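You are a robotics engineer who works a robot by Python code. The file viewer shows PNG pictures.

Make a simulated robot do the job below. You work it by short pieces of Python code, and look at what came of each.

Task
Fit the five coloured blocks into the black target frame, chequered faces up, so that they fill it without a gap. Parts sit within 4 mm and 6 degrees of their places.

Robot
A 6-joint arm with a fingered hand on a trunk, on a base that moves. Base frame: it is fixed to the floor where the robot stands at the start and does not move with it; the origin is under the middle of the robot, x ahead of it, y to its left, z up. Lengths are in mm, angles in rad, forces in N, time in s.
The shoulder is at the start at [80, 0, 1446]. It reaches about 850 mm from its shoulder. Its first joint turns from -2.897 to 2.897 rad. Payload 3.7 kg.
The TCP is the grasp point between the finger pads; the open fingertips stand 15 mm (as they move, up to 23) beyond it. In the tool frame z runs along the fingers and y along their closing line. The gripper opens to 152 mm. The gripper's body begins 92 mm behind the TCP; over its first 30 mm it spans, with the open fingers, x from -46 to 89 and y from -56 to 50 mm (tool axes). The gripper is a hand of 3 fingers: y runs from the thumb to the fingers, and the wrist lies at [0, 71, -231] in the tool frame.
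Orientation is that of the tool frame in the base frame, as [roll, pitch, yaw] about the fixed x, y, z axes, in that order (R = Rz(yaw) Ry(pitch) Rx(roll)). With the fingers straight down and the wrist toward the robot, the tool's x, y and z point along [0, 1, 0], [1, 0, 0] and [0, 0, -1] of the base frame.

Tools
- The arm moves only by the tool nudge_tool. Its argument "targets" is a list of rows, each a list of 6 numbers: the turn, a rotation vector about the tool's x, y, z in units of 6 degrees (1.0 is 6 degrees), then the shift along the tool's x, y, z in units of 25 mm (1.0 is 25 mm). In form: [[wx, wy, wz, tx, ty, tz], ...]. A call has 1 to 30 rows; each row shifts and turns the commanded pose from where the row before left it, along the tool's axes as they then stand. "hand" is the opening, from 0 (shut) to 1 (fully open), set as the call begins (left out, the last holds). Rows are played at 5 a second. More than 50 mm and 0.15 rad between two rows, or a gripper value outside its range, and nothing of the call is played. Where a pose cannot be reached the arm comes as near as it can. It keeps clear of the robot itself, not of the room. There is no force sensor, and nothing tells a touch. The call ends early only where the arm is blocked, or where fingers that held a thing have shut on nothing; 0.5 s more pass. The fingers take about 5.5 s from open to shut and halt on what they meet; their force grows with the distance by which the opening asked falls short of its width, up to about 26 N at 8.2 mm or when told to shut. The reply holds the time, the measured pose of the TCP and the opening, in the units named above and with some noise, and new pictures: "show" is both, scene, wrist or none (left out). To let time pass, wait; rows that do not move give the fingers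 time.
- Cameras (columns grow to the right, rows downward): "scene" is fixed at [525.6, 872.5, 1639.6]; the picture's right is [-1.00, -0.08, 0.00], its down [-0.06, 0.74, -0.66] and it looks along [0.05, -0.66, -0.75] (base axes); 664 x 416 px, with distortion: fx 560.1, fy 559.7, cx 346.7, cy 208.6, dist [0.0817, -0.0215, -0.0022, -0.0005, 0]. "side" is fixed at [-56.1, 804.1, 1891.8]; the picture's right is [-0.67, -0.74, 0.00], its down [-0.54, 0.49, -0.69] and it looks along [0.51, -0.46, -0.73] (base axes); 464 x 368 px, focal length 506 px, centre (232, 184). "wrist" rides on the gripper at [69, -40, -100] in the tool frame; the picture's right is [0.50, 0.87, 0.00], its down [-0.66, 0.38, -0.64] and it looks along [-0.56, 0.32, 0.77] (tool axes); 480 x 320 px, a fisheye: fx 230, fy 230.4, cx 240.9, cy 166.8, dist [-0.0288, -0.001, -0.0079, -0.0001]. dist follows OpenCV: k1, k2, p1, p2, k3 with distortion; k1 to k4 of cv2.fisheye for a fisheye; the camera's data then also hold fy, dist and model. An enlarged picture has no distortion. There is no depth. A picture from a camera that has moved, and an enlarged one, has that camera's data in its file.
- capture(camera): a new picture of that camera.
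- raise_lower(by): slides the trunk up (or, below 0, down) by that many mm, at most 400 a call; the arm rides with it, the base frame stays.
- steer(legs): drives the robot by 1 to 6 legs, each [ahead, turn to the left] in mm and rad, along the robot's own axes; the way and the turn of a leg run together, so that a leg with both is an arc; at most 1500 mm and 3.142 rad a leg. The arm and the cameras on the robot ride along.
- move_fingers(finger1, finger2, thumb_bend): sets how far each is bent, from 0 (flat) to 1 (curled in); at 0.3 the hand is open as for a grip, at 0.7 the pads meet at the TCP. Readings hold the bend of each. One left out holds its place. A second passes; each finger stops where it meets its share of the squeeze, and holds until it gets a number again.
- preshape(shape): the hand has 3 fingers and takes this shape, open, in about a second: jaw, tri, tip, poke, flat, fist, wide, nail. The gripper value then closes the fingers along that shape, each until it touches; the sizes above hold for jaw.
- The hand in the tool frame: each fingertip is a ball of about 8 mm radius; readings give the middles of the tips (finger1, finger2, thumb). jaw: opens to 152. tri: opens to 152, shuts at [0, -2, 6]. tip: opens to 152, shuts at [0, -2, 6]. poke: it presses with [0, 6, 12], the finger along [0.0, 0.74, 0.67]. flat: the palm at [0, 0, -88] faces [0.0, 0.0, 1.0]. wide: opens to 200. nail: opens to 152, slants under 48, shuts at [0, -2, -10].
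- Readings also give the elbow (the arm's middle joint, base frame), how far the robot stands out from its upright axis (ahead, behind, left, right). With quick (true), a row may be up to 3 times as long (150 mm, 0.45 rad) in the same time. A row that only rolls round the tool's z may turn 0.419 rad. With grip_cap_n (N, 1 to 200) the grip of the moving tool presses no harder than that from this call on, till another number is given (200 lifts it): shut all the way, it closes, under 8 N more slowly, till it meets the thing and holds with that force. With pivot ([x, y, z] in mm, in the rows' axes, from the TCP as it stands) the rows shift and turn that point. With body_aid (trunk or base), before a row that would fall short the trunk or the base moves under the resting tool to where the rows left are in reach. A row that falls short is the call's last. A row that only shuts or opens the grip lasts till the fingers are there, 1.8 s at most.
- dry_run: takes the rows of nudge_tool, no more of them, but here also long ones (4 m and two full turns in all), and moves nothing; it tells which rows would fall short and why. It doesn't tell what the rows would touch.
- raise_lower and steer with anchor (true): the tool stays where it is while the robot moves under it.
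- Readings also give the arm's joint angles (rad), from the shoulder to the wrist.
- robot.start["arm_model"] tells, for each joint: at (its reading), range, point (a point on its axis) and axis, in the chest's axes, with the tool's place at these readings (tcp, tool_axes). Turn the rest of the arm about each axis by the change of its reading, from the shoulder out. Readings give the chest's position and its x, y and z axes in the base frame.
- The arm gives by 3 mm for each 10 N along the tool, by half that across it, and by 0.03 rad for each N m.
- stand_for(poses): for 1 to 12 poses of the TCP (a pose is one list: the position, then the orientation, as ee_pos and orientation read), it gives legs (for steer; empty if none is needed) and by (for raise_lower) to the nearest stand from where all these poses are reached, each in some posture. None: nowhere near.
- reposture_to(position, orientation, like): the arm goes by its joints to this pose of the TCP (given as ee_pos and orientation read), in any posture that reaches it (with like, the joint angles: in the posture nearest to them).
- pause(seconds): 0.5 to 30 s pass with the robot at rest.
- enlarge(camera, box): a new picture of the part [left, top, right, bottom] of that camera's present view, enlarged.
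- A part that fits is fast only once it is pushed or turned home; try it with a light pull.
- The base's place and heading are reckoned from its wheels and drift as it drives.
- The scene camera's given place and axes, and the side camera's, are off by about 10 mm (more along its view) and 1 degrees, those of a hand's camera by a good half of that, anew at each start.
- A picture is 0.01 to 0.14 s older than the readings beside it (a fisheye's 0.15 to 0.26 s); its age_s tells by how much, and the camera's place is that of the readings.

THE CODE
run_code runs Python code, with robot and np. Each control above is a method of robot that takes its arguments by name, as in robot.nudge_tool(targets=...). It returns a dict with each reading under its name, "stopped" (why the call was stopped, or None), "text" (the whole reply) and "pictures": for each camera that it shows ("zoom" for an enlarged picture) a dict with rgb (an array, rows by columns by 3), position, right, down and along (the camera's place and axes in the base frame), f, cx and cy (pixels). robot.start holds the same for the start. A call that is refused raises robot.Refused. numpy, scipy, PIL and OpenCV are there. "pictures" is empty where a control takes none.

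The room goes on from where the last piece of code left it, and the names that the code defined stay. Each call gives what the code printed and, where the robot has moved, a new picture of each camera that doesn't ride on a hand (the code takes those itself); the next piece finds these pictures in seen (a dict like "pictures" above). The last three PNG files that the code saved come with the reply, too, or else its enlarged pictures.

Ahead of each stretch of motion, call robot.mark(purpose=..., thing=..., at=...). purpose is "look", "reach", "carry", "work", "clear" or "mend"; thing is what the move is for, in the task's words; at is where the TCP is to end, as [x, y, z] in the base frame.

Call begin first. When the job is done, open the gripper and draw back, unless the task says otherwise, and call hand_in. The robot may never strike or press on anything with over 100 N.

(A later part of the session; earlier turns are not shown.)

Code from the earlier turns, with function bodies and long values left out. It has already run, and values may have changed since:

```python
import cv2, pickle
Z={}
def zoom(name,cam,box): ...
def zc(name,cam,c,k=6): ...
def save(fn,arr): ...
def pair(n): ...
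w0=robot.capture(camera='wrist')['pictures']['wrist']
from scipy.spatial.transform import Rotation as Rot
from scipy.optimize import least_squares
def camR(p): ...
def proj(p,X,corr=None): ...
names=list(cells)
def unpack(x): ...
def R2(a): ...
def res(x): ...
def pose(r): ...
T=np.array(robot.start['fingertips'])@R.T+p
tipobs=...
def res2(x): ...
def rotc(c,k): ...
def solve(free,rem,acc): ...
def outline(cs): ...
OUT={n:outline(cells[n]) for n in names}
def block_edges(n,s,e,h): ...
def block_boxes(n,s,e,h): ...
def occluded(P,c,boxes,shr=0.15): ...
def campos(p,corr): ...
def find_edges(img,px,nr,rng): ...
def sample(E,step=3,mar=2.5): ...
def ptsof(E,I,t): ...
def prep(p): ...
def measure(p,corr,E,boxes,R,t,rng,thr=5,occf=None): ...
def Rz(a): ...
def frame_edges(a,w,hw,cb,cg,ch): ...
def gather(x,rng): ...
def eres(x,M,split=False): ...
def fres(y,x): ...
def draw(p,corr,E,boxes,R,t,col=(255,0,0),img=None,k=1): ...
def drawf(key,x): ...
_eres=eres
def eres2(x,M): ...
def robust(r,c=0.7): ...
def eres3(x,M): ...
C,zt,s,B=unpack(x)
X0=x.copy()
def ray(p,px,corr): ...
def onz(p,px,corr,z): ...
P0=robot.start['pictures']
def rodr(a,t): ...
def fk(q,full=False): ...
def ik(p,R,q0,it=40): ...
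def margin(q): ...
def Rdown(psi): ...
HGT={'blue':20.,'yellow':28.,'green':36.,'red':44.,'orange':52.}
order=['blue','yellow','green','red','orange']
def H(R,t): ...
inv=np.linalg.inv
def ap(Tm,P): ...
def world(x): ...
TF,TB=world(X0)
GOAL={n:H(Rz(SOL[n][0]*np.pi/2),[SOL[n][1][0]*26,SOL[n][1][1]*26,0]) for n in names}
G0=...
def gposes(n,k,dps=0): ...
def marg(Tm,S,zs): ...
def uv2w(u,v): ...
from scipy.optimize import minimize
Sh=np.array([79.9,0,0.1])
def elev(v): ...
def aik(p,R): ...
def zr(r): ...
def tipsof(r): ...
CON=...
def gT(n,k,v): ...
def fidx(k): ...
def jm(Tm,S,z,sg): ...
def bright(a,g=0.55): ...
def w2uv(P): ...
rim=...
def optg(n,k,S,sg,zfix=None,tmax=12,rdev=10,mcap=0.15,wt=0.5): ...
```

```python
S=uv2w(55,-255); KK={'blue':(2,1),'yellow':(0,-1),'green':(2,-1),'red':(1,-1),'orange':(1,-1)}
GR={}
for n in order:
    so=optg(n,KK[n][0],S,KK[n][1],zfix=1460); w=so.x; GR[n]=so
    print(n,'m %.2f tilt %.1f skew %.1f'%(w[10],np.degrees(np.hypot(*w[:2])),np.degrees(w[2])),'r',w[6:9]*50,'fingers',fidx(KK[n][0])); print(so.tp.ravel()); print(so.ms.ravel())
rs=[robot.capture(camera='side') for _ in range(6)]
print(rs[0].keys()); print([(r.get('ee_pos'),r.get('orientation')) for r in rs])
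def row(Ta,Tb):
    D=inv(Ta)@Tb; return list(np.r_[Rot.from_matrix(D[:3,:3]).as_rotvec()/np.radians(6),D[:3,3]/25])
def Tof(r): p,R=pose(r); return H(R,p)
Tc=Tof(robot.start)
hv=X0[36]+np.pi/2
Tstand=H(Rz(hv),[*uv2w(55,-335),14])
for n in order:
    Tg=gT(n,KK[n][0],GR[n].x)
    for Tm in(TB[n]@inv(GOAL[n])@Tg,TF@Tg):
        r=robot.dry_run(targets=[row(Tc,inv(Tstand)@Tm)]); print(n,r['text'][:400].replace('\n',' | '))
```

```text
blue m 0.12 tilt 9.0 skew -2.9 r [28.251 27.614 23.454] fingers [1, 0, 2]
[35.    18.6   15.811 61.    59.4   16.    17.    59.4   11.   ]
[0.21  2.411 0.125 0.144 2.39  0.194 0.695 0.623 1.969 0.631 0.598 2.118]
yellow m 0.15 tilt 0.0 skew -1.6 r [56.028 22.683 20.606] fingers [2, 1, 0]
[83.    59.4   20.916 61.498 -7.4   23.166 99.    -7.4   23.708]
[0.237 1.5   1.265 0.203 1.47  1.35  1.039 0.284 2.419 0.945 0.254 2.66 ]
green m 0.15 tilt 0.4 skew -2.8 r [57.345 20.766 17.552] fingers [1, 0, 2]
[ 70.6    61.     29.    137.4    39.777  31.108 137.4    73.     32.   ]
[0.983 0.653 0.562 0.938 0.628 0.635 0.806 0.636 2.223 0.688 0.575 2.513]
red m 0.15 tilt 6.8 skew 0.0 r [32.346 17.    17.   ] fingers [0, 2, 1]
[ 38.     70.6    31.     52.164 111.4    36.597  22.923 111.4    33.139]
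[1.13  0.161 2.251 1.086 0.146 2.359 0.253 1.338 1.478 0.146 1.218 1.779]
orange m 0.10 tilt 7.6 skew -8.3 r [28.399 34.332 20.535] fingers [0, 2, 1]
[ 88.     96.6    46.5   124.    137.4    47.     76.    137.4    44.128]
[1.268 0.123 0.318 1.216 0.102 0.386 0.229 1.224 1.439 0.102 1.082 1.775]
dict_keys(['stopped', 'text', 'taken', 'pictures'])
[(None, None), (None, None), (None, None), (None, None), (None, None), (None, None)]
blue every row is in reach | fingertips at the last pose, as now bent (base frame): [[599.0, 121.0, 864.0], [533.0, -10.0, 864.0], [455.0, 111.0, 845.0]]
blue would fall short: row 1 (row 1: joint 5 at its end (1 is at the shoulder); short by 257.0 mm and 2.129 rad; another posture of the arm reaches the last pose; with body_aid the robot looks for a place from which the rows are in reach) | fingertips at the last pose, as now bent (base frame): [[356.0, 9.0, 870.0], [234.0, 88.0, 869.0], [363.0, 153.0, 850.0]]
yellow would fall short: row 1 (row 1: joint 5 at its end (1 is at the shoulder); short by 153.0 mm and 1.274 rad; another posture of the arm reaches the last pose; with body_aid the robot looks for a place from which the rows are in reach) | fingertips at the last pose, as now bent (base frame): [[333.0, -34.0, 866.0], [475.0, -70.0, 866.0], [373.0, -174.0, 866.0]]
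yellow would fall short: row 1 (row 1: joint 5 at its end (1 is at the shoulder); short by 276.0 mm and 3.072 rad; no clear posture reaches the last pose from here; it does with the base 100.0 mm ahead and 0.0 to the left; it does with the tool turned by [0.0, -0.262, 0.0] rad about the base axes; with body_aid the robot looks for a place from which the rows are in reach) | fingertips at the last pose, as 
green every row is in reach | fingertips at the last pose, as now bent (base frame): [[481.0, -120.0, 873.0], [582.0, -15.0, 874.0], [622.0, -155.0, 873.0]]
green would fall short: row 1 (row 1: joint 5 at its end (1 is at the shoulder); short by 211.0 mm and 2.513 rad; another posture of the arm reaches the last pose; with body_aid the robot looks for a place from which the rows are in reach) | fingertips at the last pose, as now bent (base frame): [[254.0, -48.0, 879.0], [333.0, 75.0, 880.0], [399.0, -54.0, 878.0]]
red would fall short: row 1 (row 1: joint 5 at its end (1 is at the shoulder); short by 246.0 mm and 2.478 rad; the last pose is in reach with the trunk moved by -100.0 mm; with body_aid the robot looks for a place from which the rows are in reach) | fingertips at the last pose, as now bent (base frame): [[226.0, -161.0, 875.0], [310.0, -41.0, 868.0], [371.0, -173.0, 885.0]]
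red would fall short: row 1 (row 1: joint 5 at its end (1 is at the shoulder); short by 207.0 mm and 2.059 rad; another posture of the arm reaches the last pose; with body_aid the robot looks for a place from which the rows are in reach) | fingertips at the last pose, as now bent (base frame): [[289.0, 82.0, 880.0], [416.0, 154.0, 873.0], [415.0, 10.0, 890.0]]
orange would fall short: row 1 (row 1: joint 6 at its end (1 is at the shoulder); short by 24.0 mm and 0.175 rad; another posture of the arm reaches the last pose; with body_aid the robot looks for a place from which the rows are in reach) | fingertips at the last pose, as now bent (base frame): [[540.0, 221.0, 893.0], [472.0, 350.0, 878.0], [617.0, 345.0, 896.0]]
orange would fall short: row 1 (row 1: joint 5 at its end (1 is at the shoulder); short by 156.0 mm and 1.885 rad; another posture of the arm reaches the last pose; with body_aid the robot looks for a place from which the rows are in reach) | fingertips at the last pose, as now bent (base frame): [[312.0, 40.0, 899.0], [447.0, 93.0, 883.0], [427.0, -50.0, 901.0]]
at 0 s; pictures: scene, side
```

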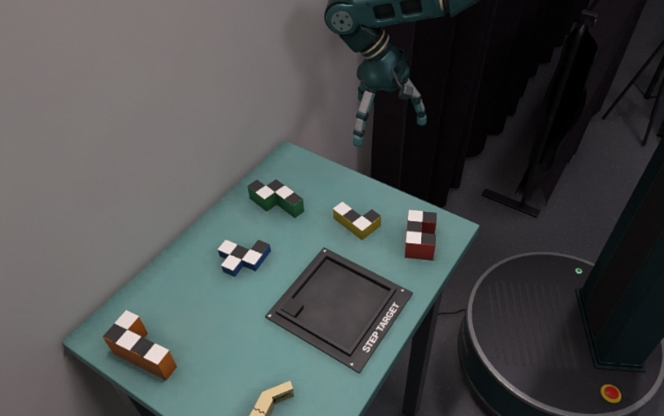

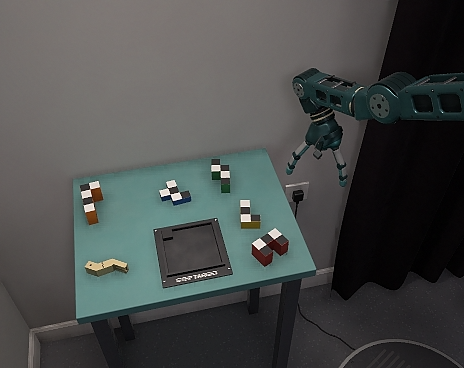

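```python
def chestT(r): return H(Rz(r['robot x, y, heading'][2]),r['chest position'])
def jpath(Ta,Tb,Tch,N):
    qa=aik(*(lambda M:(M[:3,3],M[:3,:3]))(inv(Tch)@Ta))[0]; qb=aik(*(lambda M:(M[:3,3],M[:3,:3]))(inv(Tch)@Tb))[0]
    o=[]
    for t in np.linspace(0,1,N+1)[1:-1]:
        p,R=fk(qa+(qb-qa)*t); U,_,V=np.linalg.svd(R); o.append(Tch@H(U@V,p))
    return o+[Tb]
def rows(T0,Ts):
    o=[]
    for Tm in Ts: o.append(row(T0,Tm)); T0=Tm
    return o
Tch=chestT(robot.start)
for dv in(0,15,30,45):
  Tstand=H(Rz(hv),[*uv2w(55,-335-dv),14])
  for n in order:
    Tg=gT(n,KK[n][0],GR[n].x)
    for i,Tm in enumerate((TB[n]@inv(GOAL[n])@Tg,TF@Tg)):
        if dv and not(n in('yellow','blue') and i): continue
        Tt=inv(Tstand)@Tm; Ml=inv(Tch)@Tt
        r=robot.dry_run(targets=rows(Tc,jpath(Tc,Tt,Tch,20))); print(dv,n,i,aik(Ml[:3,3],Ml[:3,:3])[0],r['text'].split('\n')[0][:300])
```

```text
0 blue 0 [-0.128  0.654  0.     0.686  0.301 -1.792  0.589] every row is in reach
0 blue 1 [-0.259 -0.211  0.     1.925  0.366 -1.312  2.379] every row is in reach
0 yellow 0 [ 0.065  0.099  0.     1.578 -0.701 -1.771 -1.498] every row is in reach
0 yellow 1 [-0.325 -0.5    0.     2.121 -0.272 -0.971 -2.712] would fall short: row 19, 20 (row 19: the arm would meet the robot's body; short by 15.0 mm and 0.14 rad; no clear posture reaches the last pose from here; it does with the base 100.0 mm ahead and 0.0 to the left; it does with the tool turned by [0.0, -0.262, 0.0] rad about the base axes; with body_
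0 green 0 [ 0.108  0.424  0.     1.132 -0.471 -1.024 -2.344] every row is in reach
0 green 1 [-0.155 -0.314  0.     2.037 -0.467 -1.203 -2.361] every row is in reach
0 red 0 [ 0.37  -0.403  0.     2.051 -0.27  -0.88  -2.832] would fall short: row 20 (row 20: the arm would meet the robot's body; short by 8.0 mm and 0.052 rad; the last pose is in reach with the trunk moved by -100.0 mm; with body_aid the robot looks for a place from which the rows are in reach)
0 red 1 [-0.595  0.026  0.     1.689 -0.818 -1.755 -1.661] every row is in reach
0 orange 0 [-0.657  0.565  0.     0.916 -0.29  -0.736 -2.875] every row is in reach
0 orange 1 [-0.381  0.088  0.     1.669 -0.802 -1.779 -1.775] every row is in reach
15 blue 1 [-0.243 -0.168  0.     1.887  0.372 -1.322  2.366] every row is in reach
15 yellow 1 [-0.292 -0.457  0.     2.099 -0.244 -0.983 -2.757] would fall short: row 19, 20 (row 19: the arm would meet the robot's body; short by 4.0 mm and 0.035 rad; no clear posture reaches the last pose from here; it does with the base 100.0 mm ahead and 0.0 to the left; it does with the tool turned by [0.0, -0.262, 0.0] rad about the base axes; with body_
30 blue 1 [-0.229 -0.126  0.     1.847  0.377 -1.329  2.354] every row is in reach
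30 yellow 1 [-0.265 -0.413  0.     2.074 -0.222 -0.995 -2.794] would fall short: row 20 (row 20: the arm would meet the robot's body; short by 11.0 mm and 0.087 rad; the last pose is in reach with the trunk moved by -100.0 mm; with body_aid the robot looks for a place from which the rows are in reach)
45 blue 1 [-0.217 -0.083  0.     1.804  0.381 -1.334  2.342] every row is in reach
45 yellow 1 [-0.243 -0.369  0.     2.046 -0.204 -1.006 -2.824] every row is in reach
at 0 s; pictures: scene, side
```

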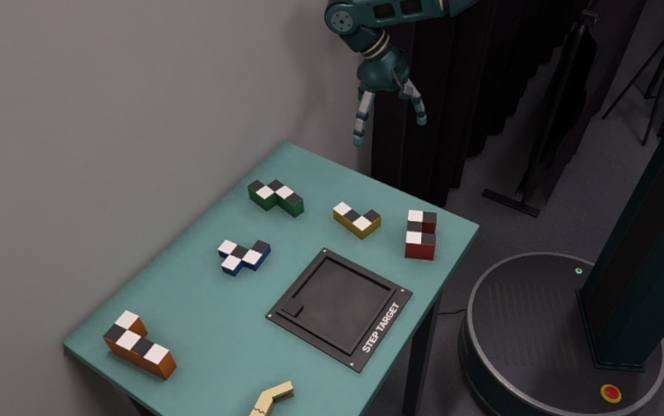

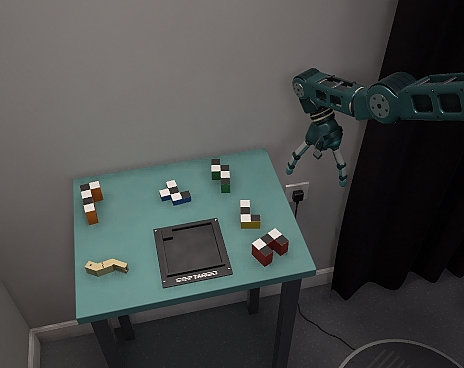

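```python
def jm(Tm,S,z,sg):
    q,D=aik(Tm[:3,3]-[S[0]-79.9,S[1],z],Tm[:3,:3]); q6=(q[6]*sg+1)%(2*np.pi)-1
    return [q[5]+2.007,3.0-q6,(604-D)/100,q[1]+0.38+0.08]
for v in(-215,-240,-265,-290):
  for u in(0,30,60,90,120,150):
    o=[]
    for n,k,sg in[('blue',2,1),('yellow',1,1),('green',0,1),('red',2,1),('orange',2,1),('orange',1,-1)]:
        w=optg(n,k,uv2w(u,v),sg,tmax=16).x
        o.append('%s%d %5.2f t%2.0f s%3.0f z%.0f'%(n[0],k,w[10],np.degrees(np.hypot(*w[:2])),np.degrees(w[2]),w[9]*200+1400))
    print('%4d %4d'%(u,v),' | '.join(o))
```

```text
0 -215 b2  0.07 t 3 s -4 z1476 | y1 -0.09 t 8 s -2 z1476 | g0  0.05 t 9 s-11 z1476 | r2  0.09 t16 s -8 z1476 | o2  0.15 t 6 s -4 z1441 | o1  0.14 t16 s -8 z1476
  30 -215 b2  0.09 t 5 s -4 z1476 | y1  0.00 t 7 s -5 z1476 | g0  0.14 t 8 s-11 z1476 | r2  0.13 t16 s -8 z1476 | o2  0.15 t 6 s -4 z1419 | o1  0.13 t10 s -8 z1476
  60 -215 b2  0.12 t 6 s -6 z1476 | y1  0.07 t 6 s -4 z1476 | g0  0.15 t 3 s -7 z1476 | r2  0.15 t14 s -8 z1476 | o2  0.14 t 9 s -3 z1406 | o1  0.12 t 4 s -8 z1476
  90 -215 b2  0.15 t 7 s -6 z1476 | y1  0.13 t 2 s -7 z1476 | g0  0.15 t 0 s -3 z1476 | r2  0.15 t11 s -7 z1476 | o2  0.08 t 9 s -1 z1383 | o1  0.11 t 3 s -7 z1476
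 120 -215 b2  0.15 t 5 s -2 z1474 | y1  0.15 t 1 s -2 z1476 | g0  0.15 t 0 s -3 z1450 | r2  0.15 t 7 s -6 z1476 | o2  0.02 t 9 s -0 z1358 | o1  0.09 t 1 s -4 z1476
 150 -215 b2  0.15 t 5 s -2 z1462 | y1  0.15 t 0 s -2 z1462 | g0  0.15 t 0 s -3 z1417 | r2  0.15 t 4 s -4 z1476 | o2 -0.07 t 9 s -0 z1332 | o1  0.06 t 3 s  0 z1475
   0 -240 b2  0.13 t 8 s -6 z1476 | y1 -0.09 t 6 s -6 z1476 | g0  0.09 t 9 s-11 z1476 | r2  0.12 t16 s -8 z1476 | o2  0.15 t13 s -4 z1435 | o1  0.11 t16 s -8 z1476
  30 -240 b2  0.15 t 8 s -6 z1476 | y1 -0.02 t 3 s-12 z1476 | g0  0.15 t 7 s-10 z1476 | r2  0.15 t15 s -8 z1476 | o2  0.11 t12 s -3 z1414 | o1  0.14 t12 s -8 z1476
  60 -240 b2  0.15 t 8 s -3 z1473 | y1  0.07 t 3 s-12 z1476 | g0  0.15 t 3 s -6 z1476 | r2  0.15 t12 s -8 z1476 | o2  0.06 t12 s -1 z1392 | o1  0.13 t 6 s -8 z1476
  90 -240 b2  0.15 t 7 s -3 z1466 | y1  0.15 t 3 s -8 z1476 | g0  0.15 t 0 s -3 z1473 | r2  0.15 t 9 s -7 z1476 | o2  0.00 t11 s -0 z1367 | o1  0.12 t 3 s -7 z1476
 120 -240 b2  0.15 t 7 s -3 z1455 | y1  0.15 t 2 s -2 z1476 | g0  0.15 t 0 s -3 z1444 | r2  0.15 t 6 s -5 z1476 | o2 -0.07 t11 s -0 z1340 | o1  0.09 t 5 s -2 z1472
 150 -240 b2  0.15 t 7 s -3 z1443 | y1  0.15 t 0 s -2 z1466 | g0  0.15 t 0 s -3 z1424 | r2  0.15 t 3 s -2 z1476 | o2 -0.15 t12 s -0 z1311 | o1  0.04 t 4 s  0 z1454
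   0 -265 b2  0.11 t 9 s -3 z1454 | y1 -0.09 t 3 s-12 z1476 | g0  0.11 t 9 s-11 z1471 | r2  0.15 t16 s -8 z1476 | o2  0.09 t16 s -2 z1420 | o1  0.10 t16 s -8 z1476
  30 -265 b2  0.12 t 9 s -3 z1450 | y1 -0.02 t 3 s-12 z1476 | g0  0.15 t 7 s -8 z1474 | r2  0.15 t14 s -8 z1476 | o2  0.04 t15 s -1 z1397 | o1  0.15 t13 s -8 z1476
  60 -265 b2  0.12 t 9 s -4 z1445 | y1  0.07 t 5 s-12 z1476 | g0  0.15 t 4 s -6 z1467 | r2  0.15 t11 s -8 z1476 | o2 -0.01 t14 s -1 z1372 | o1  0.14 t 8 s -8 z1476
  90 -265 b2  0.12 t 8 s -4 z1437 | y1  0.15 t 5 s -7 z1476 | g0  0.15 t 1 s -4 z1460 | r2  0.15 t 8 s -7 z1476 | o2 -0.08 t14 s -1 z1346 | o1  0.10 t 8 s -5 z1466
 120 -265 b2  0.13 t 8 s -4 z1427 | y1  0.15 t 2 s -3 z1476 | g0  0.15 t 0 s -3 z1444 | r2  0.15 t 5 s -5 z1476 | o2 -0.15 t14 s -1 z1316 | o1  0.06 t 7 s -2 z1451
 150 -265 b2  0.13 t 7 s -5 z1415 | y1  0.15 t 0 s -2 z1474 | g0  0.15 t 0 s -3 z1428 | r2  0.15 t 2 s -2 z1476 | o2 -0.23 t16 s  1 z1289 | o1  0.01 t 4 s  0 z1429
   0 -290 b2  0.07 t 9 s -3 z1421 | y1 -0.08 t 3 s-12 z1476 | g0  0.11 t16 s -7 z1453 | r2  0.15 t14 s -8 z1476 | o2  0.01 t16 s -1 z1391 | o1  0.11 t16 s -8 z1476
  30 -290 b2  0.08 t 9 s -3 z1418 | y1 -0.01 t 4 s-12 z1476 | g0  0.15 t 9 s -9 z1452 | r2  0.15 t12 s -8 z1476 | o2 -0.03 t16 s -0 z1372 | o1  0.15 t14 s -8 z1471
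  60 -290 b2  0.08 t 9 s -4 z1412 | y1  0.08 t 6 s-12 z1476 | g0  0.15 t 6 s -7 z1447 | r2  0.15 t 9 s -8 z1476 | o2 -0.09 t16 s  0 z1348 | o1  0.12 t12 s -7 z1455
  90 -290 b2  0.09 t 8 s -4 z1403 | y1  0.15 t 5 s-11 z1476 | g0  0.15 t 3 s -5 z1440 | r2  0.15 t 6 s -6 z1476 | o2 -0.15 t16 s  0 z1319 | o1  0.08 t10 s -4 z1442
 120 -290 b2  0.09 t 8 s -4 z1392 | y1  0.15 t 3 s -4 z1476 | g0  0.15 t 1 s -4 z1432 | r2  0.15 t 4 s -4 z1476 | o2 -0.24 t16 s  1 z1285 | o1  0.04 t10 s -1 z1427
 150 -290 b2  0.09 t 7 s -5 z1379 | y1  0.15 t 0 s -2 z1476 | g0  0.15 t 0 s -3 z1427 | r2  0.15 t 1 s -1 z1476 | o2 -0.33 t16 s  1 z1240 | o1 -0.01 t 8 s  2 z1403
at 0 s; pictures: none, as the robot has not moved
```

```python
S=uv2w(90,-277); KK={'blue':(2,1),'yellow':(1,1),'green':(0,1),'red':(2,1),'orange':(1,-1)}
so=optg('blue',2,S,1); w=so.x; print(w[6:9]*50,w[9]*200+1400,so.tp,so.ms)
Tstand=H(Rz(hv),[*uv2w(90,-357),0])
Tpick=inv(Tstand)@TB['blue']@inv(GOAL['blue'])@gT('blue',2,w)
def Tr(x=0,y=0,z=0): return H(np.eye(3),[x,y,z])
def Rv(x=0,y=0,z=0): return H(Rot.from_rotvec(np.radians([x,y,z])).as_matrix(),[0,0,0])
def qof(Tm,Tch): M=inv(Tch)@Tm; return aik(M[:3,3],M[:3,:3])
def lean(Tm,Tch,deg):
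    d=(Tm[:3,3]-ap(Tch,Sh))[:2]; d/=np.linalg.norm(d)
    return H(Rot.from_rotvec(np.radians(deg)*np.array([d[1],-d[0],0])).as_matrix()@Tm[:3,:3],Tm[:3,3])
for dz in(0,40,75):
    for ln in(0,5,10):
        print(dz,ln,qof(lean(Tr(z=dz)@Tpick,Tch,ln),Tch))
print(Tpick)
def interp(Ta,Tb,t):
    rv=Rot.from_matrix(Ta[:3,:3].T@Tb[:3,:3]).as_rotvec()
    return H(Ta[:3,:3]@Rot.from_rotvec(rv*t).as_matrix(),Ta[:3,3]*(1-t)+Tb[:3,3]*t)
def ease(N): t=np.arange(1,N+1)/N; return 0.35*t+0.65*(3*t*t-2*t**3)
def line(Ta,Tb,N): return [interp(Ta,Tb,t) for t in ease(N)]
Th=lean(Tr(z=75)@Tpick,Tch,8)
for Tm in line(Tc,Th,10): print(Tm[:3,3],qof(Tm,Tch),ap(Tm,tipsof([84]*3))[:,2])
print(robot.dry_run(targets=rows(Tc,line(Tc,Th,10)))['text'])
```

```text
[27.233 31.311 24.432] 1421.380846237313 [[35.    18.6   14.945]
 [65.155 59.4   16.   ]
 [17.    59.4   11.   ]] [[0.169 2.335 0.107 1.199]
 [0.107 2.31  0.168 1.179]
 [0.626 0.45  2.138 0.322]
 [0.559 0.43  2.275 0.332]]
0 0 (array([-0.171,  0.875,  0.   ,  0.276,  0.351, -1.598,  0.576]), np.float64(607.1031550576823))
0 5 (array([-0.169,  0.661,  0.   ,  0.73 ,  0.36 , -1.742,  0.626]), np.float64(589.0742514176859))
0 10 (array([-0.166,  0.557,  0.   ,  0.924,  0.365, -1.746,  0.623]), np.float64(572.2633420193794))
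40 0 (array([-0.171,  0.72 ,  0.   ,  0.767,  0.373, -1.912,  0.696]), np.float64(586.2946958307485))
40 5 (array([-0.169,  0.618,  0.   ,  0.968,  0.379, -1.924,  0.698]), np.float64(567.6920859749187))
40 10 (array([-0.166,  0.534,  0.   ,  1.117,  0.381, -1.905,  0.687]), np.float64(550.1855200871026))
75 0 (array([-0.171,  0.696,  0.   ,  0.948,  0.399, -2.057,  0.761]), np.float64(569.7699502016256))
75 5 (array([-0.169,  0.611,  0.   ,  1.113,  0.402, -2.052,  0.756]), np.float64(550.6876668533589))
75 10 (array([-0.166,  0.536,  0.   ,  1.247,  0.402, -2.026,  0.742]), np.float64(532.5838278346905))
[[  0.467   0.874   0.134 550.418]
 [  0.884  -0.466  -0.039 109.176]
 [  0.029   0.137  -0.99  877.587]
 [  0.      0.      0.      1.   ]]
[536.104 -36.987 924.574] (array([ 0.072,  0.829,  0.   ,  0.548, -0.031, -2.058, -0.054]), np.float64(599.9728718785072)) [919.436 918.948 917.217]
[537.38  -23.958 927.071] (array([ 0.055,  0.783,  0.   ,  0.658,  0.016, -2.101,  0.01 ]), np.float64(593.9601554420386)) [923.308 921.937 917.858]
[539.01   -7.316 930.261] (array([ 0.032,  0.738,  0.   ,  0.766,  0.077, -2.133,  0.099]), np.float64(586.3366035493684)) [928.336 925.646 918.718]
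[540.876  11.734 933.912] (array([ 0.004,  0.697,  0.   ,  0.867,  0.146, -2.15 ,  0.207]), np.float64(577.7514722480894)) [934.197 929.74  919.768]
[542.859  31.988 937.794] (array([-0.027,  0.661,  0.   ,  0.957,  0.216, -2.151,  0.323]), np.float64(568.8839606680567)) [940.54  933.912 920.975]
[544.843  52.242 941.675] (array([-0.061,  0.63 ,  0.   ,  1.033,  0.278, -2.137,  0.439]), np.float64(560.3978249101908)) [946.985 937.896 922.29 ]
[546.708  71.292 945.327] (array([-0.094,  0.605,  0.   ,  1.096,  0.329, -2.113,  0.546]), np.float64(552.8759130721455)) [953.128 941.472 923.637]
[548.338  87.934 948.516] (array([-0.125,  0.586,  0.   ,  1.144,  0.366, -2.084,  0.637]), np.float64(546.7582874438889)) [958.549 944.46  924.911]
[549.614 100.963 951.013] (array([-0.151,  0.572,  0.   ,  1.177,  0.39 , -2.057,  0.706]), np.float64(542.3163439213547)) [962.823 946.711 925.975]
[550.418 109.176 952.587] (array([-0.167,  0.565,  0.   ,  1.197,  0.402, -2.039,  0.748]), np.float64(539.6923874406883)) [965.529 948.091 926.678]
would fall short: row 2, 3, 4, 5, 6, 7, 8, 9, 10 (row 2: joint 5 at its end (1 is at the shoulder); short by 14.0 mm and 0.052 rad; no clear posture reaches the last pose from here; it does with the base 450.0 mm ahead and 0.0 to the left; it does with the tool turned by [0.227, -0.122, 0.07] rad about the base axes; with body_aid the robot looks for a place from which the rows are in reach)
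fingertips at the last pose, as now bent (base frame): [[622.0, 153.0, 965.0], [555.0, 24.0, 948.0], [481.0, 148.0, 927.0]]
at 0 s; pictures: scene, side
```

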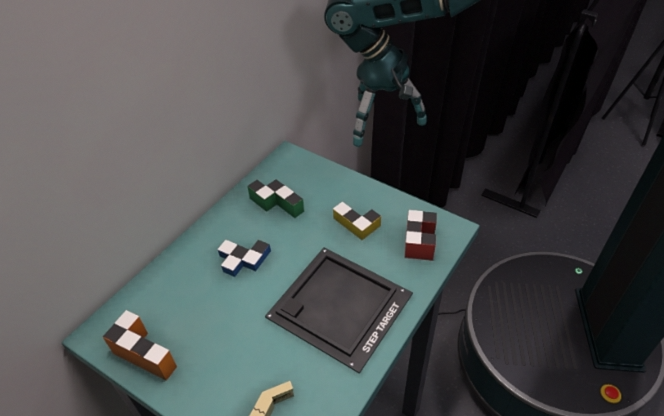

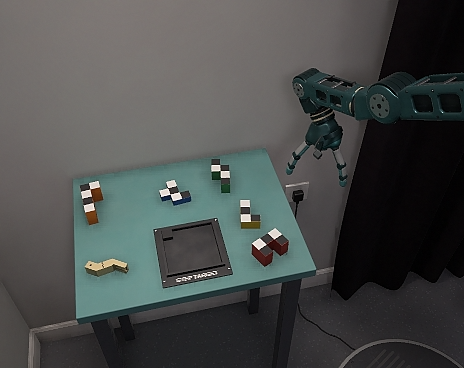

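```python
LOG=[]
def log(r,show=True):
    global last
    last=r; LOG.append({k:v for k,v in r.items() if k not in('pictures','text')})
    if show: print(r['text'])
    return r
Tpk=Tstand@Tpick
robot.mark(purpose='reach',thing='blue block',at=[float(v) for v in Tpk[:3,3]])
log(robot.raise_lower(by=32))
Tc=Tr(z=32)@H(Rdown(0),[535.8,-46.2,923.1])
Th=Tr(z=57+20)@Tpick
Ts=jpath(Tc,Th,chestT(last),40); Ts=[Ts[int(round(t*40))-1] for t in ease(10)]
d=robot.dry_run(targets=rows(Tc,Ts)); print(d['text'])
if d['text'].startswith('every'):
    log(robot.nudge_tool(targets=rows(Tc,Ts),hand=0.38)); Tc=Th; print(Tc)
```

```text
time_s: 1.1
ee_pos: [535.7, -45.9, 954.5]
orientation: [-3.141, 0.0, 1.571]
grip_width: 151.8
shape: jaw
bend: [0.3, 0.3, 0.3]
fingertips: [[73.4, 42.5, 5.7], [-72.9, 41.4, 6.3], [-0.2, -83.9, 5.7]]
joint angles: [0.087, 0.873, 0.0, 0.442, -0.063, -2.011, -0.094]
elbow: [363.6, -24.6, 1286.6]
trunk travel left (down, up): [-838.0, 2.0]
robot x, y, heading: [-2.2, -0.8, -0.002]
stands out: [660.0, 268.0, 304.0, 304.0]
chest position: [0.7, 0.4, 1477.7]
chest axes: [[1.0, 0.0, -0.0002], [0.0, 1.0, 0.0], [0.0002, 0.0, 1.0]]
every row is in reach
fingertips at the last pose, as now bent (base frame): [[622.0, 154.0, 956.0], [554.0, 25.0, 952.0], [478.0, 148.0, 937.0]]
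time_s: 3.6
ee_pos: [550.6, 109.7, 953.5]
orientation: [3.003, -0.027, 1.086]
grip_width: 57.9
shape: jaw
bend: [0.55, 0.55, 0.55]
fingertips: [[31.6, 17.8, 5.7], [-32.1, 18.7, 5.7], [-0.1, -36.9, 5.2]]
joint angles: [-0.171, 0.714, 0.0, 0.799, 0.375, -1.934, 0.707]
elbow: [326.6, 42.6, 1241.0]
joints allow a turn about the tool's z of: [2.269, -3.665]
trunk travel left (down, up): [-838.0, 2.0]
robot x, y, heading: [-2.2, -0.8, -0.002]
stands out: [635.0, 268.0, 304.0, 304.0]
chest position: [0.5, 0.6, 1477.7]
chest axes: [[1.0, 0.0, -0.0001], [0.0, 1.0, -0.0002], [0.0001, 0.0002, 1.0]]
[[  0.467   0.874   0.134 550.418]
 [  0.884  -0.466  -0.039 109.176]
 [  0.029   0.137  -0.99  954.587]
 [  0.      0.      0.      1.   ]]
at 4 s; pictures: scene, side
```

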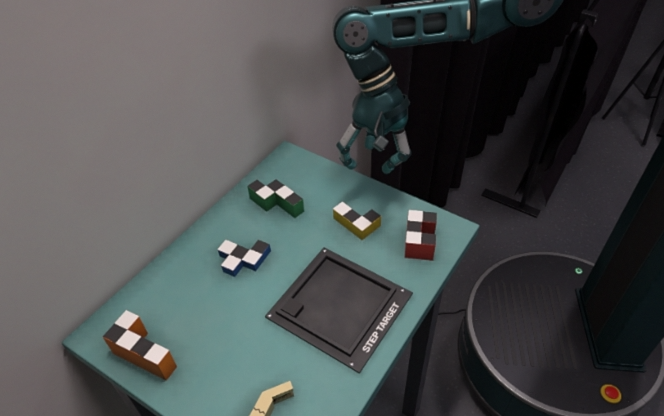

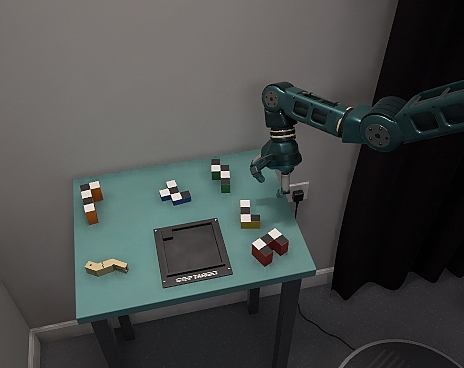

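```python
T1=Tof(last); r1=last
zc('sc_h1','scene',(375,145)); zc('sd_h1','side',(275,178))
save('a.png',bright(pair('h1'),0.7))
w1=robot.capture(camera='wrist')['pictures']['wrist']
save('b.png',cv2.resize(w1['rgb'],None,fx=2,fy=2,interpolation=cv2.INTER_CUBIC))
Tp=ap(T1,last['fingertips']); print(proj(Z['sc_h1'],Tp,C['sc']),proj(Z['sd_h1'],Tp,C['sd'])+[666,0],proj(w1,Tp)*2)
```

```text
[[198.152 322.738]
 [301.039 208.814]
 [401.516 344.828]] [[823.029 196.133]
 [960.617 172.087]
 [928.328 283.516]] [[594.064 248.879]
 [479.557 391.64 ]
 [360.115 250.46 ]]
at 4 s; pictures: a.png, b.png
```

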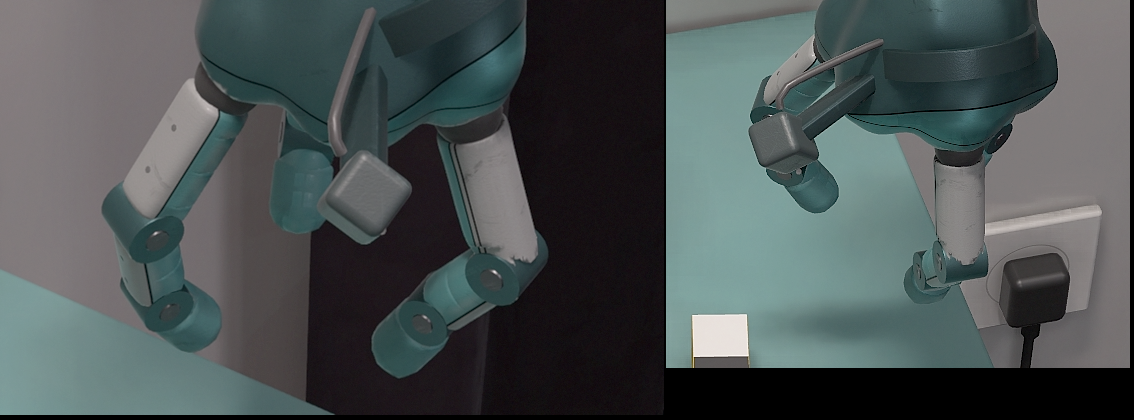

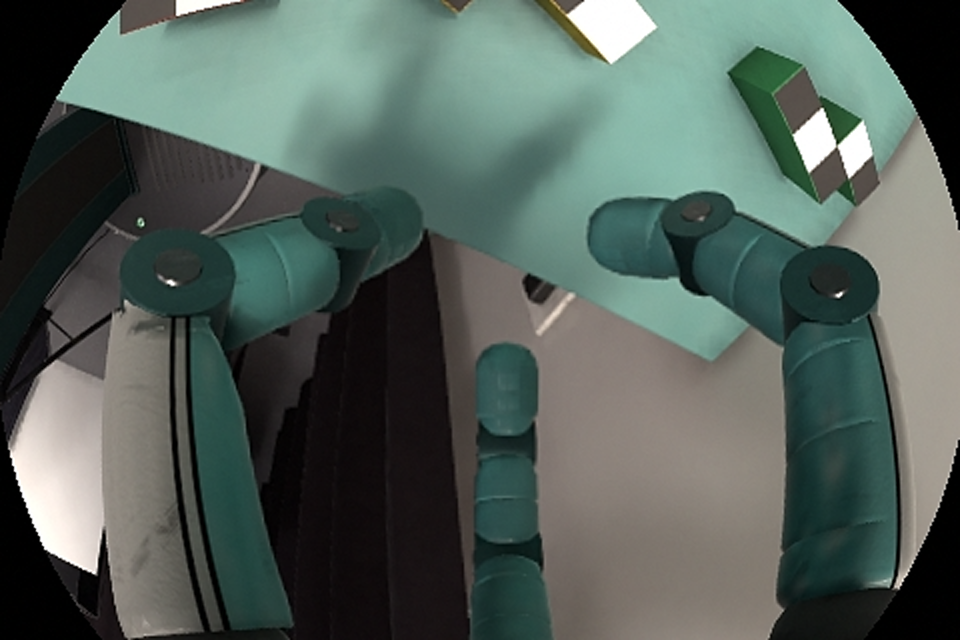

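```python
zoom('wr_t1','wrist',[160,70,350,220]); zoom('wr_g1','wrist',[345,10,460,115]); zoom('wr_y1','wrist',[210,0,340,50])
for k in('wr_t1','wr_g1','wr_y1'): print(k,{a:(b if a!='rgb' else b.shape) for a,b in Z[k].items()})
print({a:(b if a!='rgb' else b.shape) for a,b in w1.items()})
save('a.png',cv2.resize(Z['wr_t1']['rgb'],None,fx=2,fy=2,interpolation=cv2.INTER_CUBIC))
save('b.png',cv2.resize(np.vstack([Z['wr_g1']['rgb'],Z['wr_y1']['rgb']]),None,fx=2,fy=2,interpolation=cv2.INTER_CUBIC))
```

```text
wr_t1 {'position': array([ 535.1,  191.9, 1049.9]), 'right': array([0.99 , 0.04 , 0.134]), 'down': array([-0.061, -0.738,  0.672]), 'along': array([ 0.126, -0.673, -0.728]), 'f': 502.3, 'cx': 198.8, 'cy': 299.6, 'age_s': 0.255, 'rgb': (480, 480, 3)}
wr_g1 {'position': array([ 535.1,  191.9, 1049.9]), 'right': array([0.99 , 0.04 , 0.134]), 'down': array([-0.061, -0.738,  0.672]), 'along': array([ 0.126, -0.673, -0.728]), 'f': 253.1, 'cx': -63.0, 'cy': 542.7, 'age_s': 0.255, 'rgb': (480, 480, 3)}
wr_y1 {'position': array([ 535.1,  191.9, 1049.9]), 'right': array([0.99 , 0.04 , 0.134]), 'down': array([-0.061, -0.738,  0.672]), 'along': array([ 0.126, -0.673, -0.728]), 'f': 624.1, 'cx': 105.8, 'cy': 730.4, 'age_s': 0.255, 'rgb': (480, 480, 3)}
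{'position': array([ 535.1,  191.9, 1049.9]), 'right': array([0.99 , 0.04 , 0.134]), 'down': array([-0.061, -0.738,  0.672]), 'along': array([ 0.126, -0.673, -0.728]), 'f': 230.0, 'cx': 240.9, 'cy': 166.8, 'fy': 230.4, 'dist': array([-0.029, -0.001, -0.008, -0.   ]), 'model': 'fisheye', 'age_s': 0.255, 'rgb': (320, 480, 3)}
at 4 s; pictures: a.png, b.png
```

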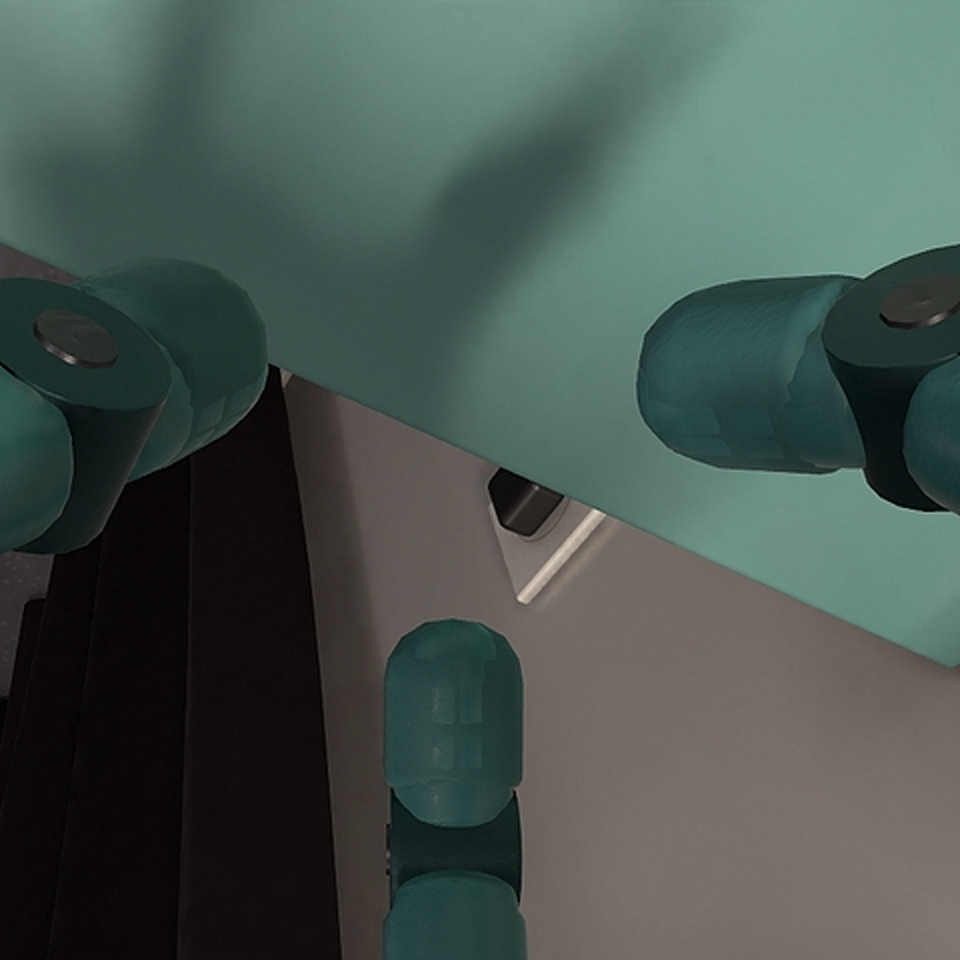

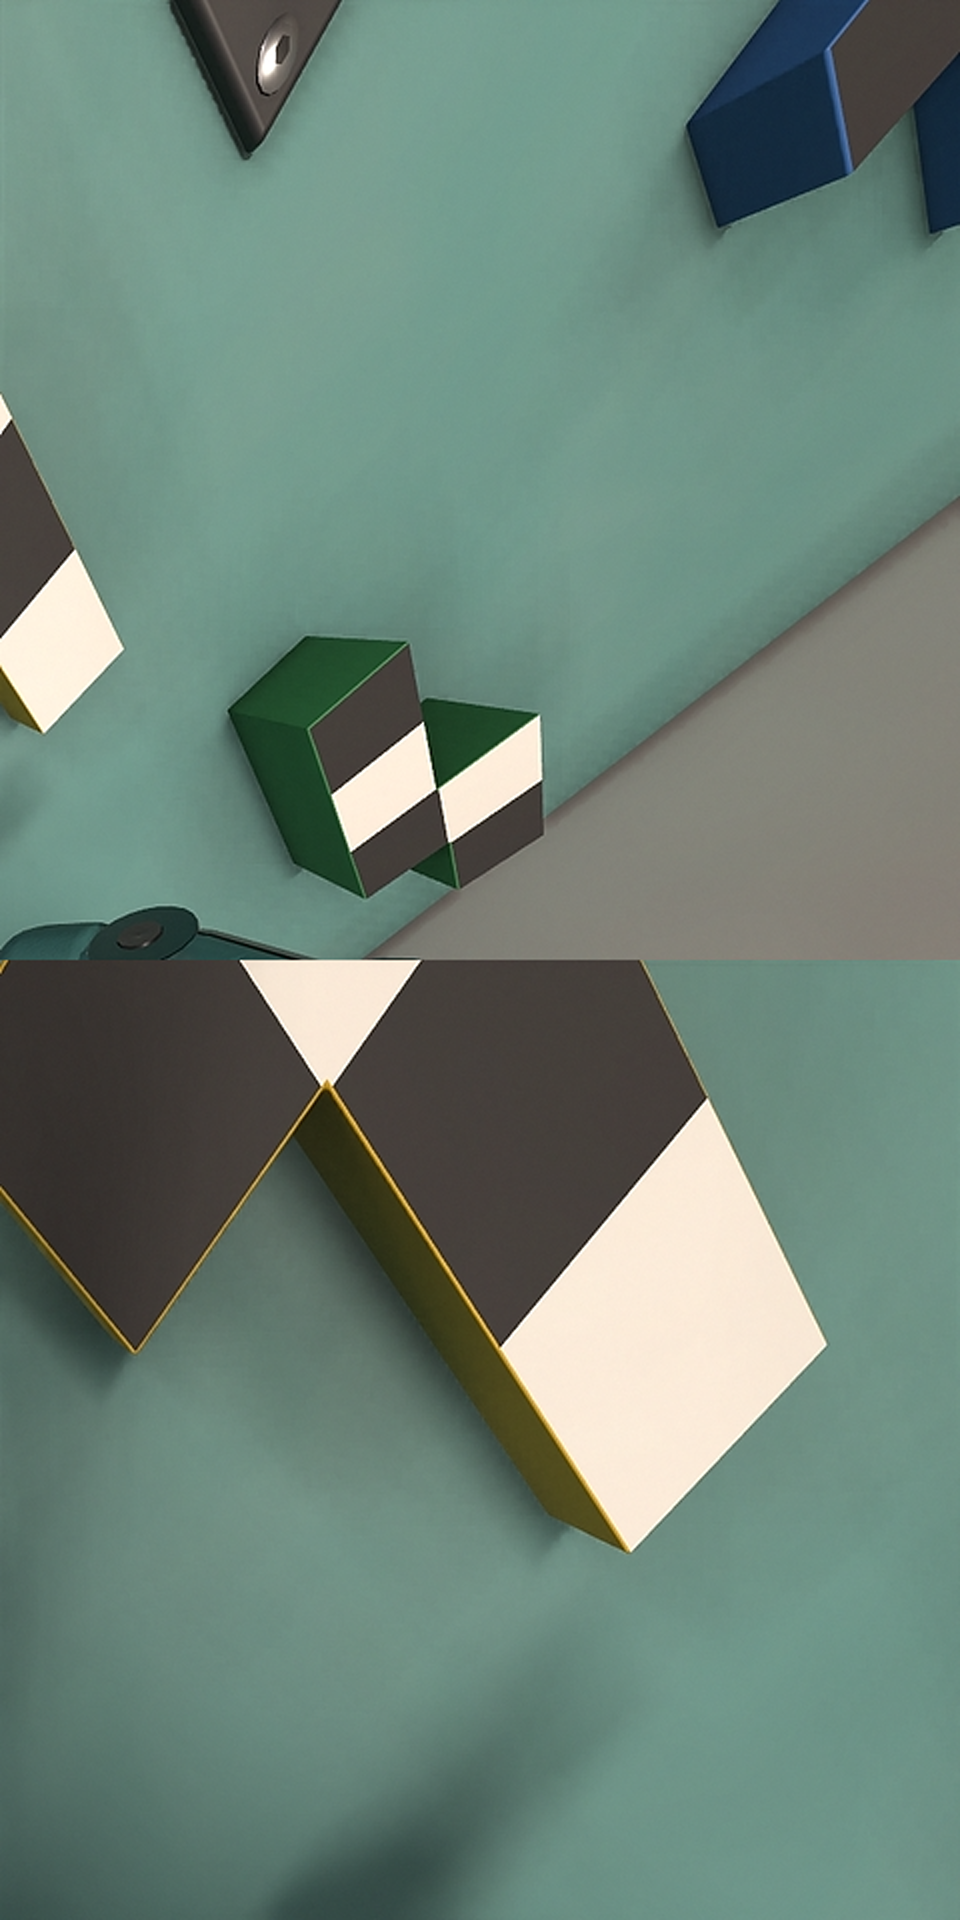

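```python
def h2(p): return (np.array(p,float)+0.5)/2-0.5
wobs=[('wr_g1','green',{(2,0,1):(309,729),(1,0,1):(409,643),(2,0,0):(228,712),(1,0,0):(305,636),(1,2,1):(437,790),(0,2,1):(540,714),(0,4,1):(543,833),(1,4,1):(457,889),(2,3,1):(366,897)}),
('wr_g1','blue',{(3,0,1):(828,50),(3,1,1):(851,174),(3,0,0):(687,127),(3,1,0):(720,227)}),
('wr_y1','yellow',{(0,3,1):(827,385),(1,3,1):(628,593),(1,1,1):(326,125),(2,1,1):(135,394)})]
def vert(n,a,e=0.6):
    V,N=OUT[n]; k=np.argmin(np.abs(V-a[:2]).sum(1)); return np.r_[V[k]*26+N[k]*e,a[2]*HGT[n]]
Z['wr_0']=w0
wt=[('wr_t1',Tp[0],h2((722,378))),('wr_t1',Tp[1],h2((454,686))),('wr_t1',Tp[2],h2((178,350))),('wr_0',T[0],h2((795,155))),('wr_0',T[1],h2((500,467))),('wr_0',T[2],h2((214,141)))]
def wres(c,tips=True):
    r=[]
    for k,n,o in wobs:
        r.append((proj(Z[k],ap(TB[n],[vert(n,np.array(a)) for a in o]),c)-h2(list(o.values()))).ravel())
    if tips:
        for k,X,px in wt: r.append(proj(Z[k],X,c)[0]-px)
    return np.concatenate(r)
so=least_squares(wres,np.zeros(6),args=(False,),x_scale='jac'); print(so.x,wres(so.x))
so2=least_squares(lambda c:np.r_[wres(c)[-12:],c[:3]/0.02],np.zeros(6),x_scale='jac'); print(so2.x,so2.fun)
```

```text
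[ 0.014 -0.001  0.011 -7.021  5.335 12.354] [ -0.675  -0.059  -0.393  -0.399  -0.383  -1.132   0.301  -0.012  -0.59    0.055  -0.144   0.013   0.421   0.738   0.849   0.246  -0.237   1.003
   0.068  -0.163   0.459   0.026  -0.405  -0.93   -0.748   0.426  -0.663   0.551   0.409   0.27    0.222  -0.729   0.639   0.315  13.664 -26.166
  -7.329   0.347 -10.713 -14.177   0.615   1.254  -1.116  -3.814   1.827   0.46 ]
[ 0.023  0.034  0.027 -2.577  2.308  6.087] [ 5.692 -8.986 -6.288  4.291 -3.458  1.137 -2.172  8.723 -0.075 -4.239  8.679  7.838  1.128  1.694  1.345]
at 4 s; pictures: none, as the robot has not moved
```

```python
cw=so.x
def tri(rays):
    A=sum(np.eye(3)-np.outer(d,d) for c,d in rays); b=sum((np.eye(3)-np.outer(d,d))@c for c,d in rays); X=np.linalg.solve(A,b)
    return X,[round(float(np.linalg.norm(np.cross(X-c,d))),2) for c,d in rays]
def ry(k,px,c): a,d=ray(Z[k],px,c); return a,d[0]
Z['wr_1']=w1
tp_px=[[('wr_t1',h2((722,378)),cw),('sc_h1',(196,325),C['sc']),('sd_h1',(819-666,192),C['sd'])],
[('wr_t1',h2((454,686)),cw),('sc_h1',(299,207),C['sc'])],
[('wr_t1',h2((178,350)),cw),('sc_h1',(398,350),C['sc']),('sd_h1',(924-666,283),C['sd'])]]
for i,o in enumerate(tp_px):
    X,e=tri([ry(*a) for a in o]); print(X,e,X-Tp[i],ap(inv(T1),X))
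for px in[(622,237),(507,372),(388,222)]:
    c,d=ry('wr_1',h2(px),cw); print(proj(Z['wr_t1'],c+100*d,cw)*2)
print(proj(w1,ap(TB['green'],[vert('green',np.array(a)) for a in[(2,0,0),(1,0,0),(2,3,1),(0,2,1)]]),cw)*2, proj(w1,ap(TB['yellow'],[vert('yellow',np.array(a)) for a in[(0,3,1),(1,3,1)]]),cw)*2)
print(ap(inv(T1),w1['position']),camR(w1)@T1[:3,:3])
T0_=Tof(robot.start);print(ap(inv(T0_),w0['position']),camR(w0)@T0_[:3,:3])
```

```text
[583.309 125.058 948.668] [3.92, 1.85, 3.53] [ 1.654 -4.084 -2.5  ] [28.691 20.799  8.564]
[553.2    79.35  956.047] [0.24, 0.24] [0.432 6.966 6.475] [-25.563  16.734  -0.936]
[520.893 124.77  941.11 ] [2.46, 1.6, 1.62] [ 1.91  -1.784 -2.144] [ -0.845 -34.696   7.652]
[[718.804 376.331]]
[[451.732 682.117]]
[[183.74  345.414]]
[[726.695  71.984]
 [756.866  46.025]
 [820.126 204.602]
 [862.808 120.234]] [[656.405  27.098]
 [610.884  64.333]]
[  68.083  -38.454 -100.876] [[ 0.5    0.866 -0.001]
 [-0.663  0.383 -0.643]
 [-0.557  0.323  0.766]]
[ 67.708 -39.228 -99.463] [[ 0.5    0.866  0.002]
 [-0.663  0.384 -0.643]
 [-0.557  0.32   0.766]]
at 4 s; pictures: none, as the robot has not moved
```

```python
E_IN=0.55
MOD={n:(*block_edges(n,26,E_IN,HGT[n]),block_boxes(n,26,E_IN,HGT[n])) for n in names}
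zoom('wr_r1','wrist',[50,0,200,60]); zoom('wr_g2','wrist',[362,25,440,103])
def drawall(p,c,poses,k=1):
    img=None
    for n,Tm in poses.items(): img=draw(p,c,MOD[n][0],MOD[n][2],Tm[:3,:3],Tm[:3,3],img=img,k=k)
    return img
save('a.png',np.vstack([np.hstack([drawall(Z[k],cw,TB) for k in ks]) for ks in(('wr_r1','wr_y1'),('wr_g1','wr_g2'))]))
```

```text
at 4 s; pictures: a.png
```

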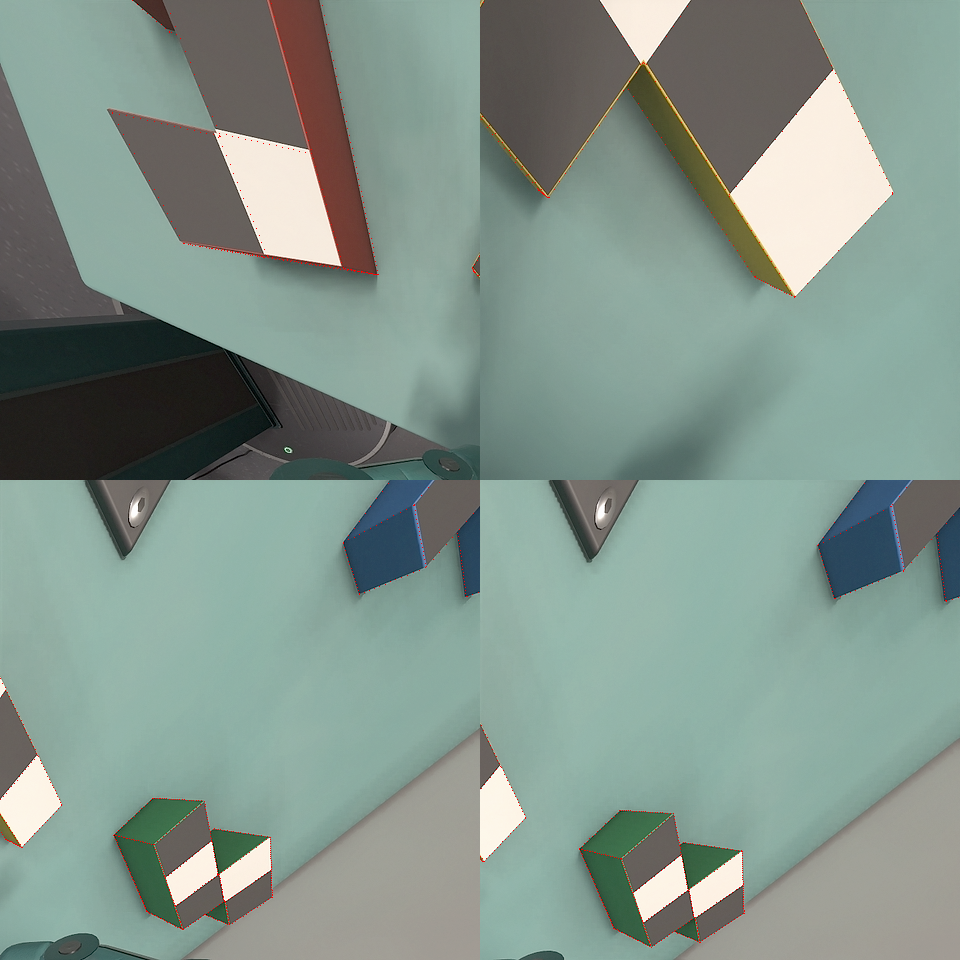

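```python
def front(p,c,P): return Rot.from_rotvec(c[:3]).apply((P-p['position'])@camR(p).T-c[3:6])[:,2]>10
def gatherw(x,rng):
    TF_,TB_=world(x); M=[]
    for key,ns in(('wr_r1',['red']),('wr_y1',['yellow']),('wr_g1',['green','blue'])):
        for n in ns:
            m=measure(Z[key],x[45:51],MOD[n][0],MOD[n][2],TB_[n][:3,:3],TB_[n][:3,3],rng); m.update(key=key,obj=n,K=np.array(MOD[n][1])[m['I']]); M.append(m)
    return M
def wedge(x,Mw):
    TF_,TB_=world(x)
    return [((proj(Z[m['key']],ap(TB_[m['obj']],ptsof(MOD[m['obj']][0],m['I'],m['t'])),x[45:51])-m['q'])*m['n']).sum(1) for m in Mw]
tips_all=tipobs+[('sc_h1',Tp[0],(196,325)),('sc_h1',Tp[1],(299,207)),('sc_h1',Tp[2],(398,350)),('sd_h1',Tp[0],(153,192)),('sd_h1',Tp[2],(258,283))]+wt
def cor(x,k): return {'sc':x[0:6],'sd':x[6:12],'wr':x[45:51]}[k[:2]]
def tipres(x): return np.array([(proj(Z[k],X,cor(x,k))[0]-px)*np.linalg.norm(X-Z[k]['position'])/Z[k]['f'] for k,X,px in tips_all])
def jres(x,M,Mw):
    r=[robust(np.concatenate(_eres(x,M,True)))*0.5,robust(np.concatenate(wedge(x,Mw)))*0.5,tipres(x).ravel()/0.8]
    for k,f in(('sc',1),('sd',1),('wr',0.6)): c=cor(x,k); r+=[c[:3]/0.012/f,c[3:]/np.array([7,7,14])/f]
    r.append([(x[43]-64.5),(x[42]-39.5),(x[44]-12),(x[13]-26)/0.2])
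    return np.concatenate(r)
x=np.r_[X0,cw]
for rng in(6,3,2):
    M=gather(x,2); Mw=gatherw(x,rng); so=least_squares(jres,x,args=(M,Mw),x_scale='jac'); x=so.x
print(x[:14],x[45:],x[34:45]); print(tipres(x).ravel()); print([np.std(r) for r in wedge(x,Mw)]); print(x[14:34].reshape(5,4))
X1=x.copy()
```

```text
[ -0.014   0.008  -0.006  -0.777  -3.029 -16.32   -0.009   0.009   0.003   4.57   -1.123   0.982 852.723  26.007] [ 0.012 -0.006  0.01  -8.24   4.571 11.643] [590.386 367.759  -2.066  65.947   5.885   5.1     9.799   0.567  39.973  64.5    11.834]
[ 0.188 -0.757 -1.218 -0.292  0.906 -0.    -0.996 -0.397  0.121 -1.211  0.088  0.184  0.365 -2.039  2.338  1.258  2.262 -0.367  3.841 -5.133 -1.699
  1.213 -1.684 -2.131  0.395  2.154 -0.454 -2.227  1.845  1.424]
[np.float64(0.5281565390038931), np.float64(0.64017411259548), np.float64(0.3402753215146818), np.float64(0.49635745376042895)]
[[704.889 202.885  -2.262  36.009]
 [557.206 228.317  -2.292  28.048]
 [427.788 265.824  -1.631  44.03 ]
 [748.801 335.434  -1.957  20.12 ]
 [833.663 519.522  -1.956  52.155]]
at 4 s; pictures: none, as the robot has not moved
```

```python
zc('sc_h1b','scene',(375,145)); zc('sd_h1b','side',(275,178)); r=robot.enlarge(camera='wrist',box=[60,70,440,260]); print(r['text'],r.get('taken')); Z['wr_t1b']=r['pictures']['zoom']
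def circ(k,c,P,rad=9.3,kk=2):
    p=Z[k]; img=cv2.resize(bright(p['rgb'],0.7).astype(np.uint8),None,fx=kk,fy=kk,interpolation=cv2.INTER_CUBIC); o=campos(p,c)
    for X in P:
        d=(X-o)/np.linalg.norm(X-o); a=np.cross(d,[0,0,1.]); a/=np.linalg.norm(a); b=np.cross(d,a); t=np.linspace(0,2*np.pi,40)[:,None]
        for q in proj(p,X+rad*(np.cos(t)*a+np.sin(t)*b),c): cv2.circle(img,tuple(int(round(v)) for v in (q+.5)*kk-.5),1,(255,0,0),-1)
    return img
save('a.png',circ('sc_h1b',x[:6],Tp)); save('b.png',circ('sd_h1b',x[6:12],Tp)); save('c.png',circ('wr_t1b',x[45:51],Tp))
```

```text
0.82 times; it has an f, cx and cy of its own None
at 4 s; pictures: a.png, b.png, c.png
```

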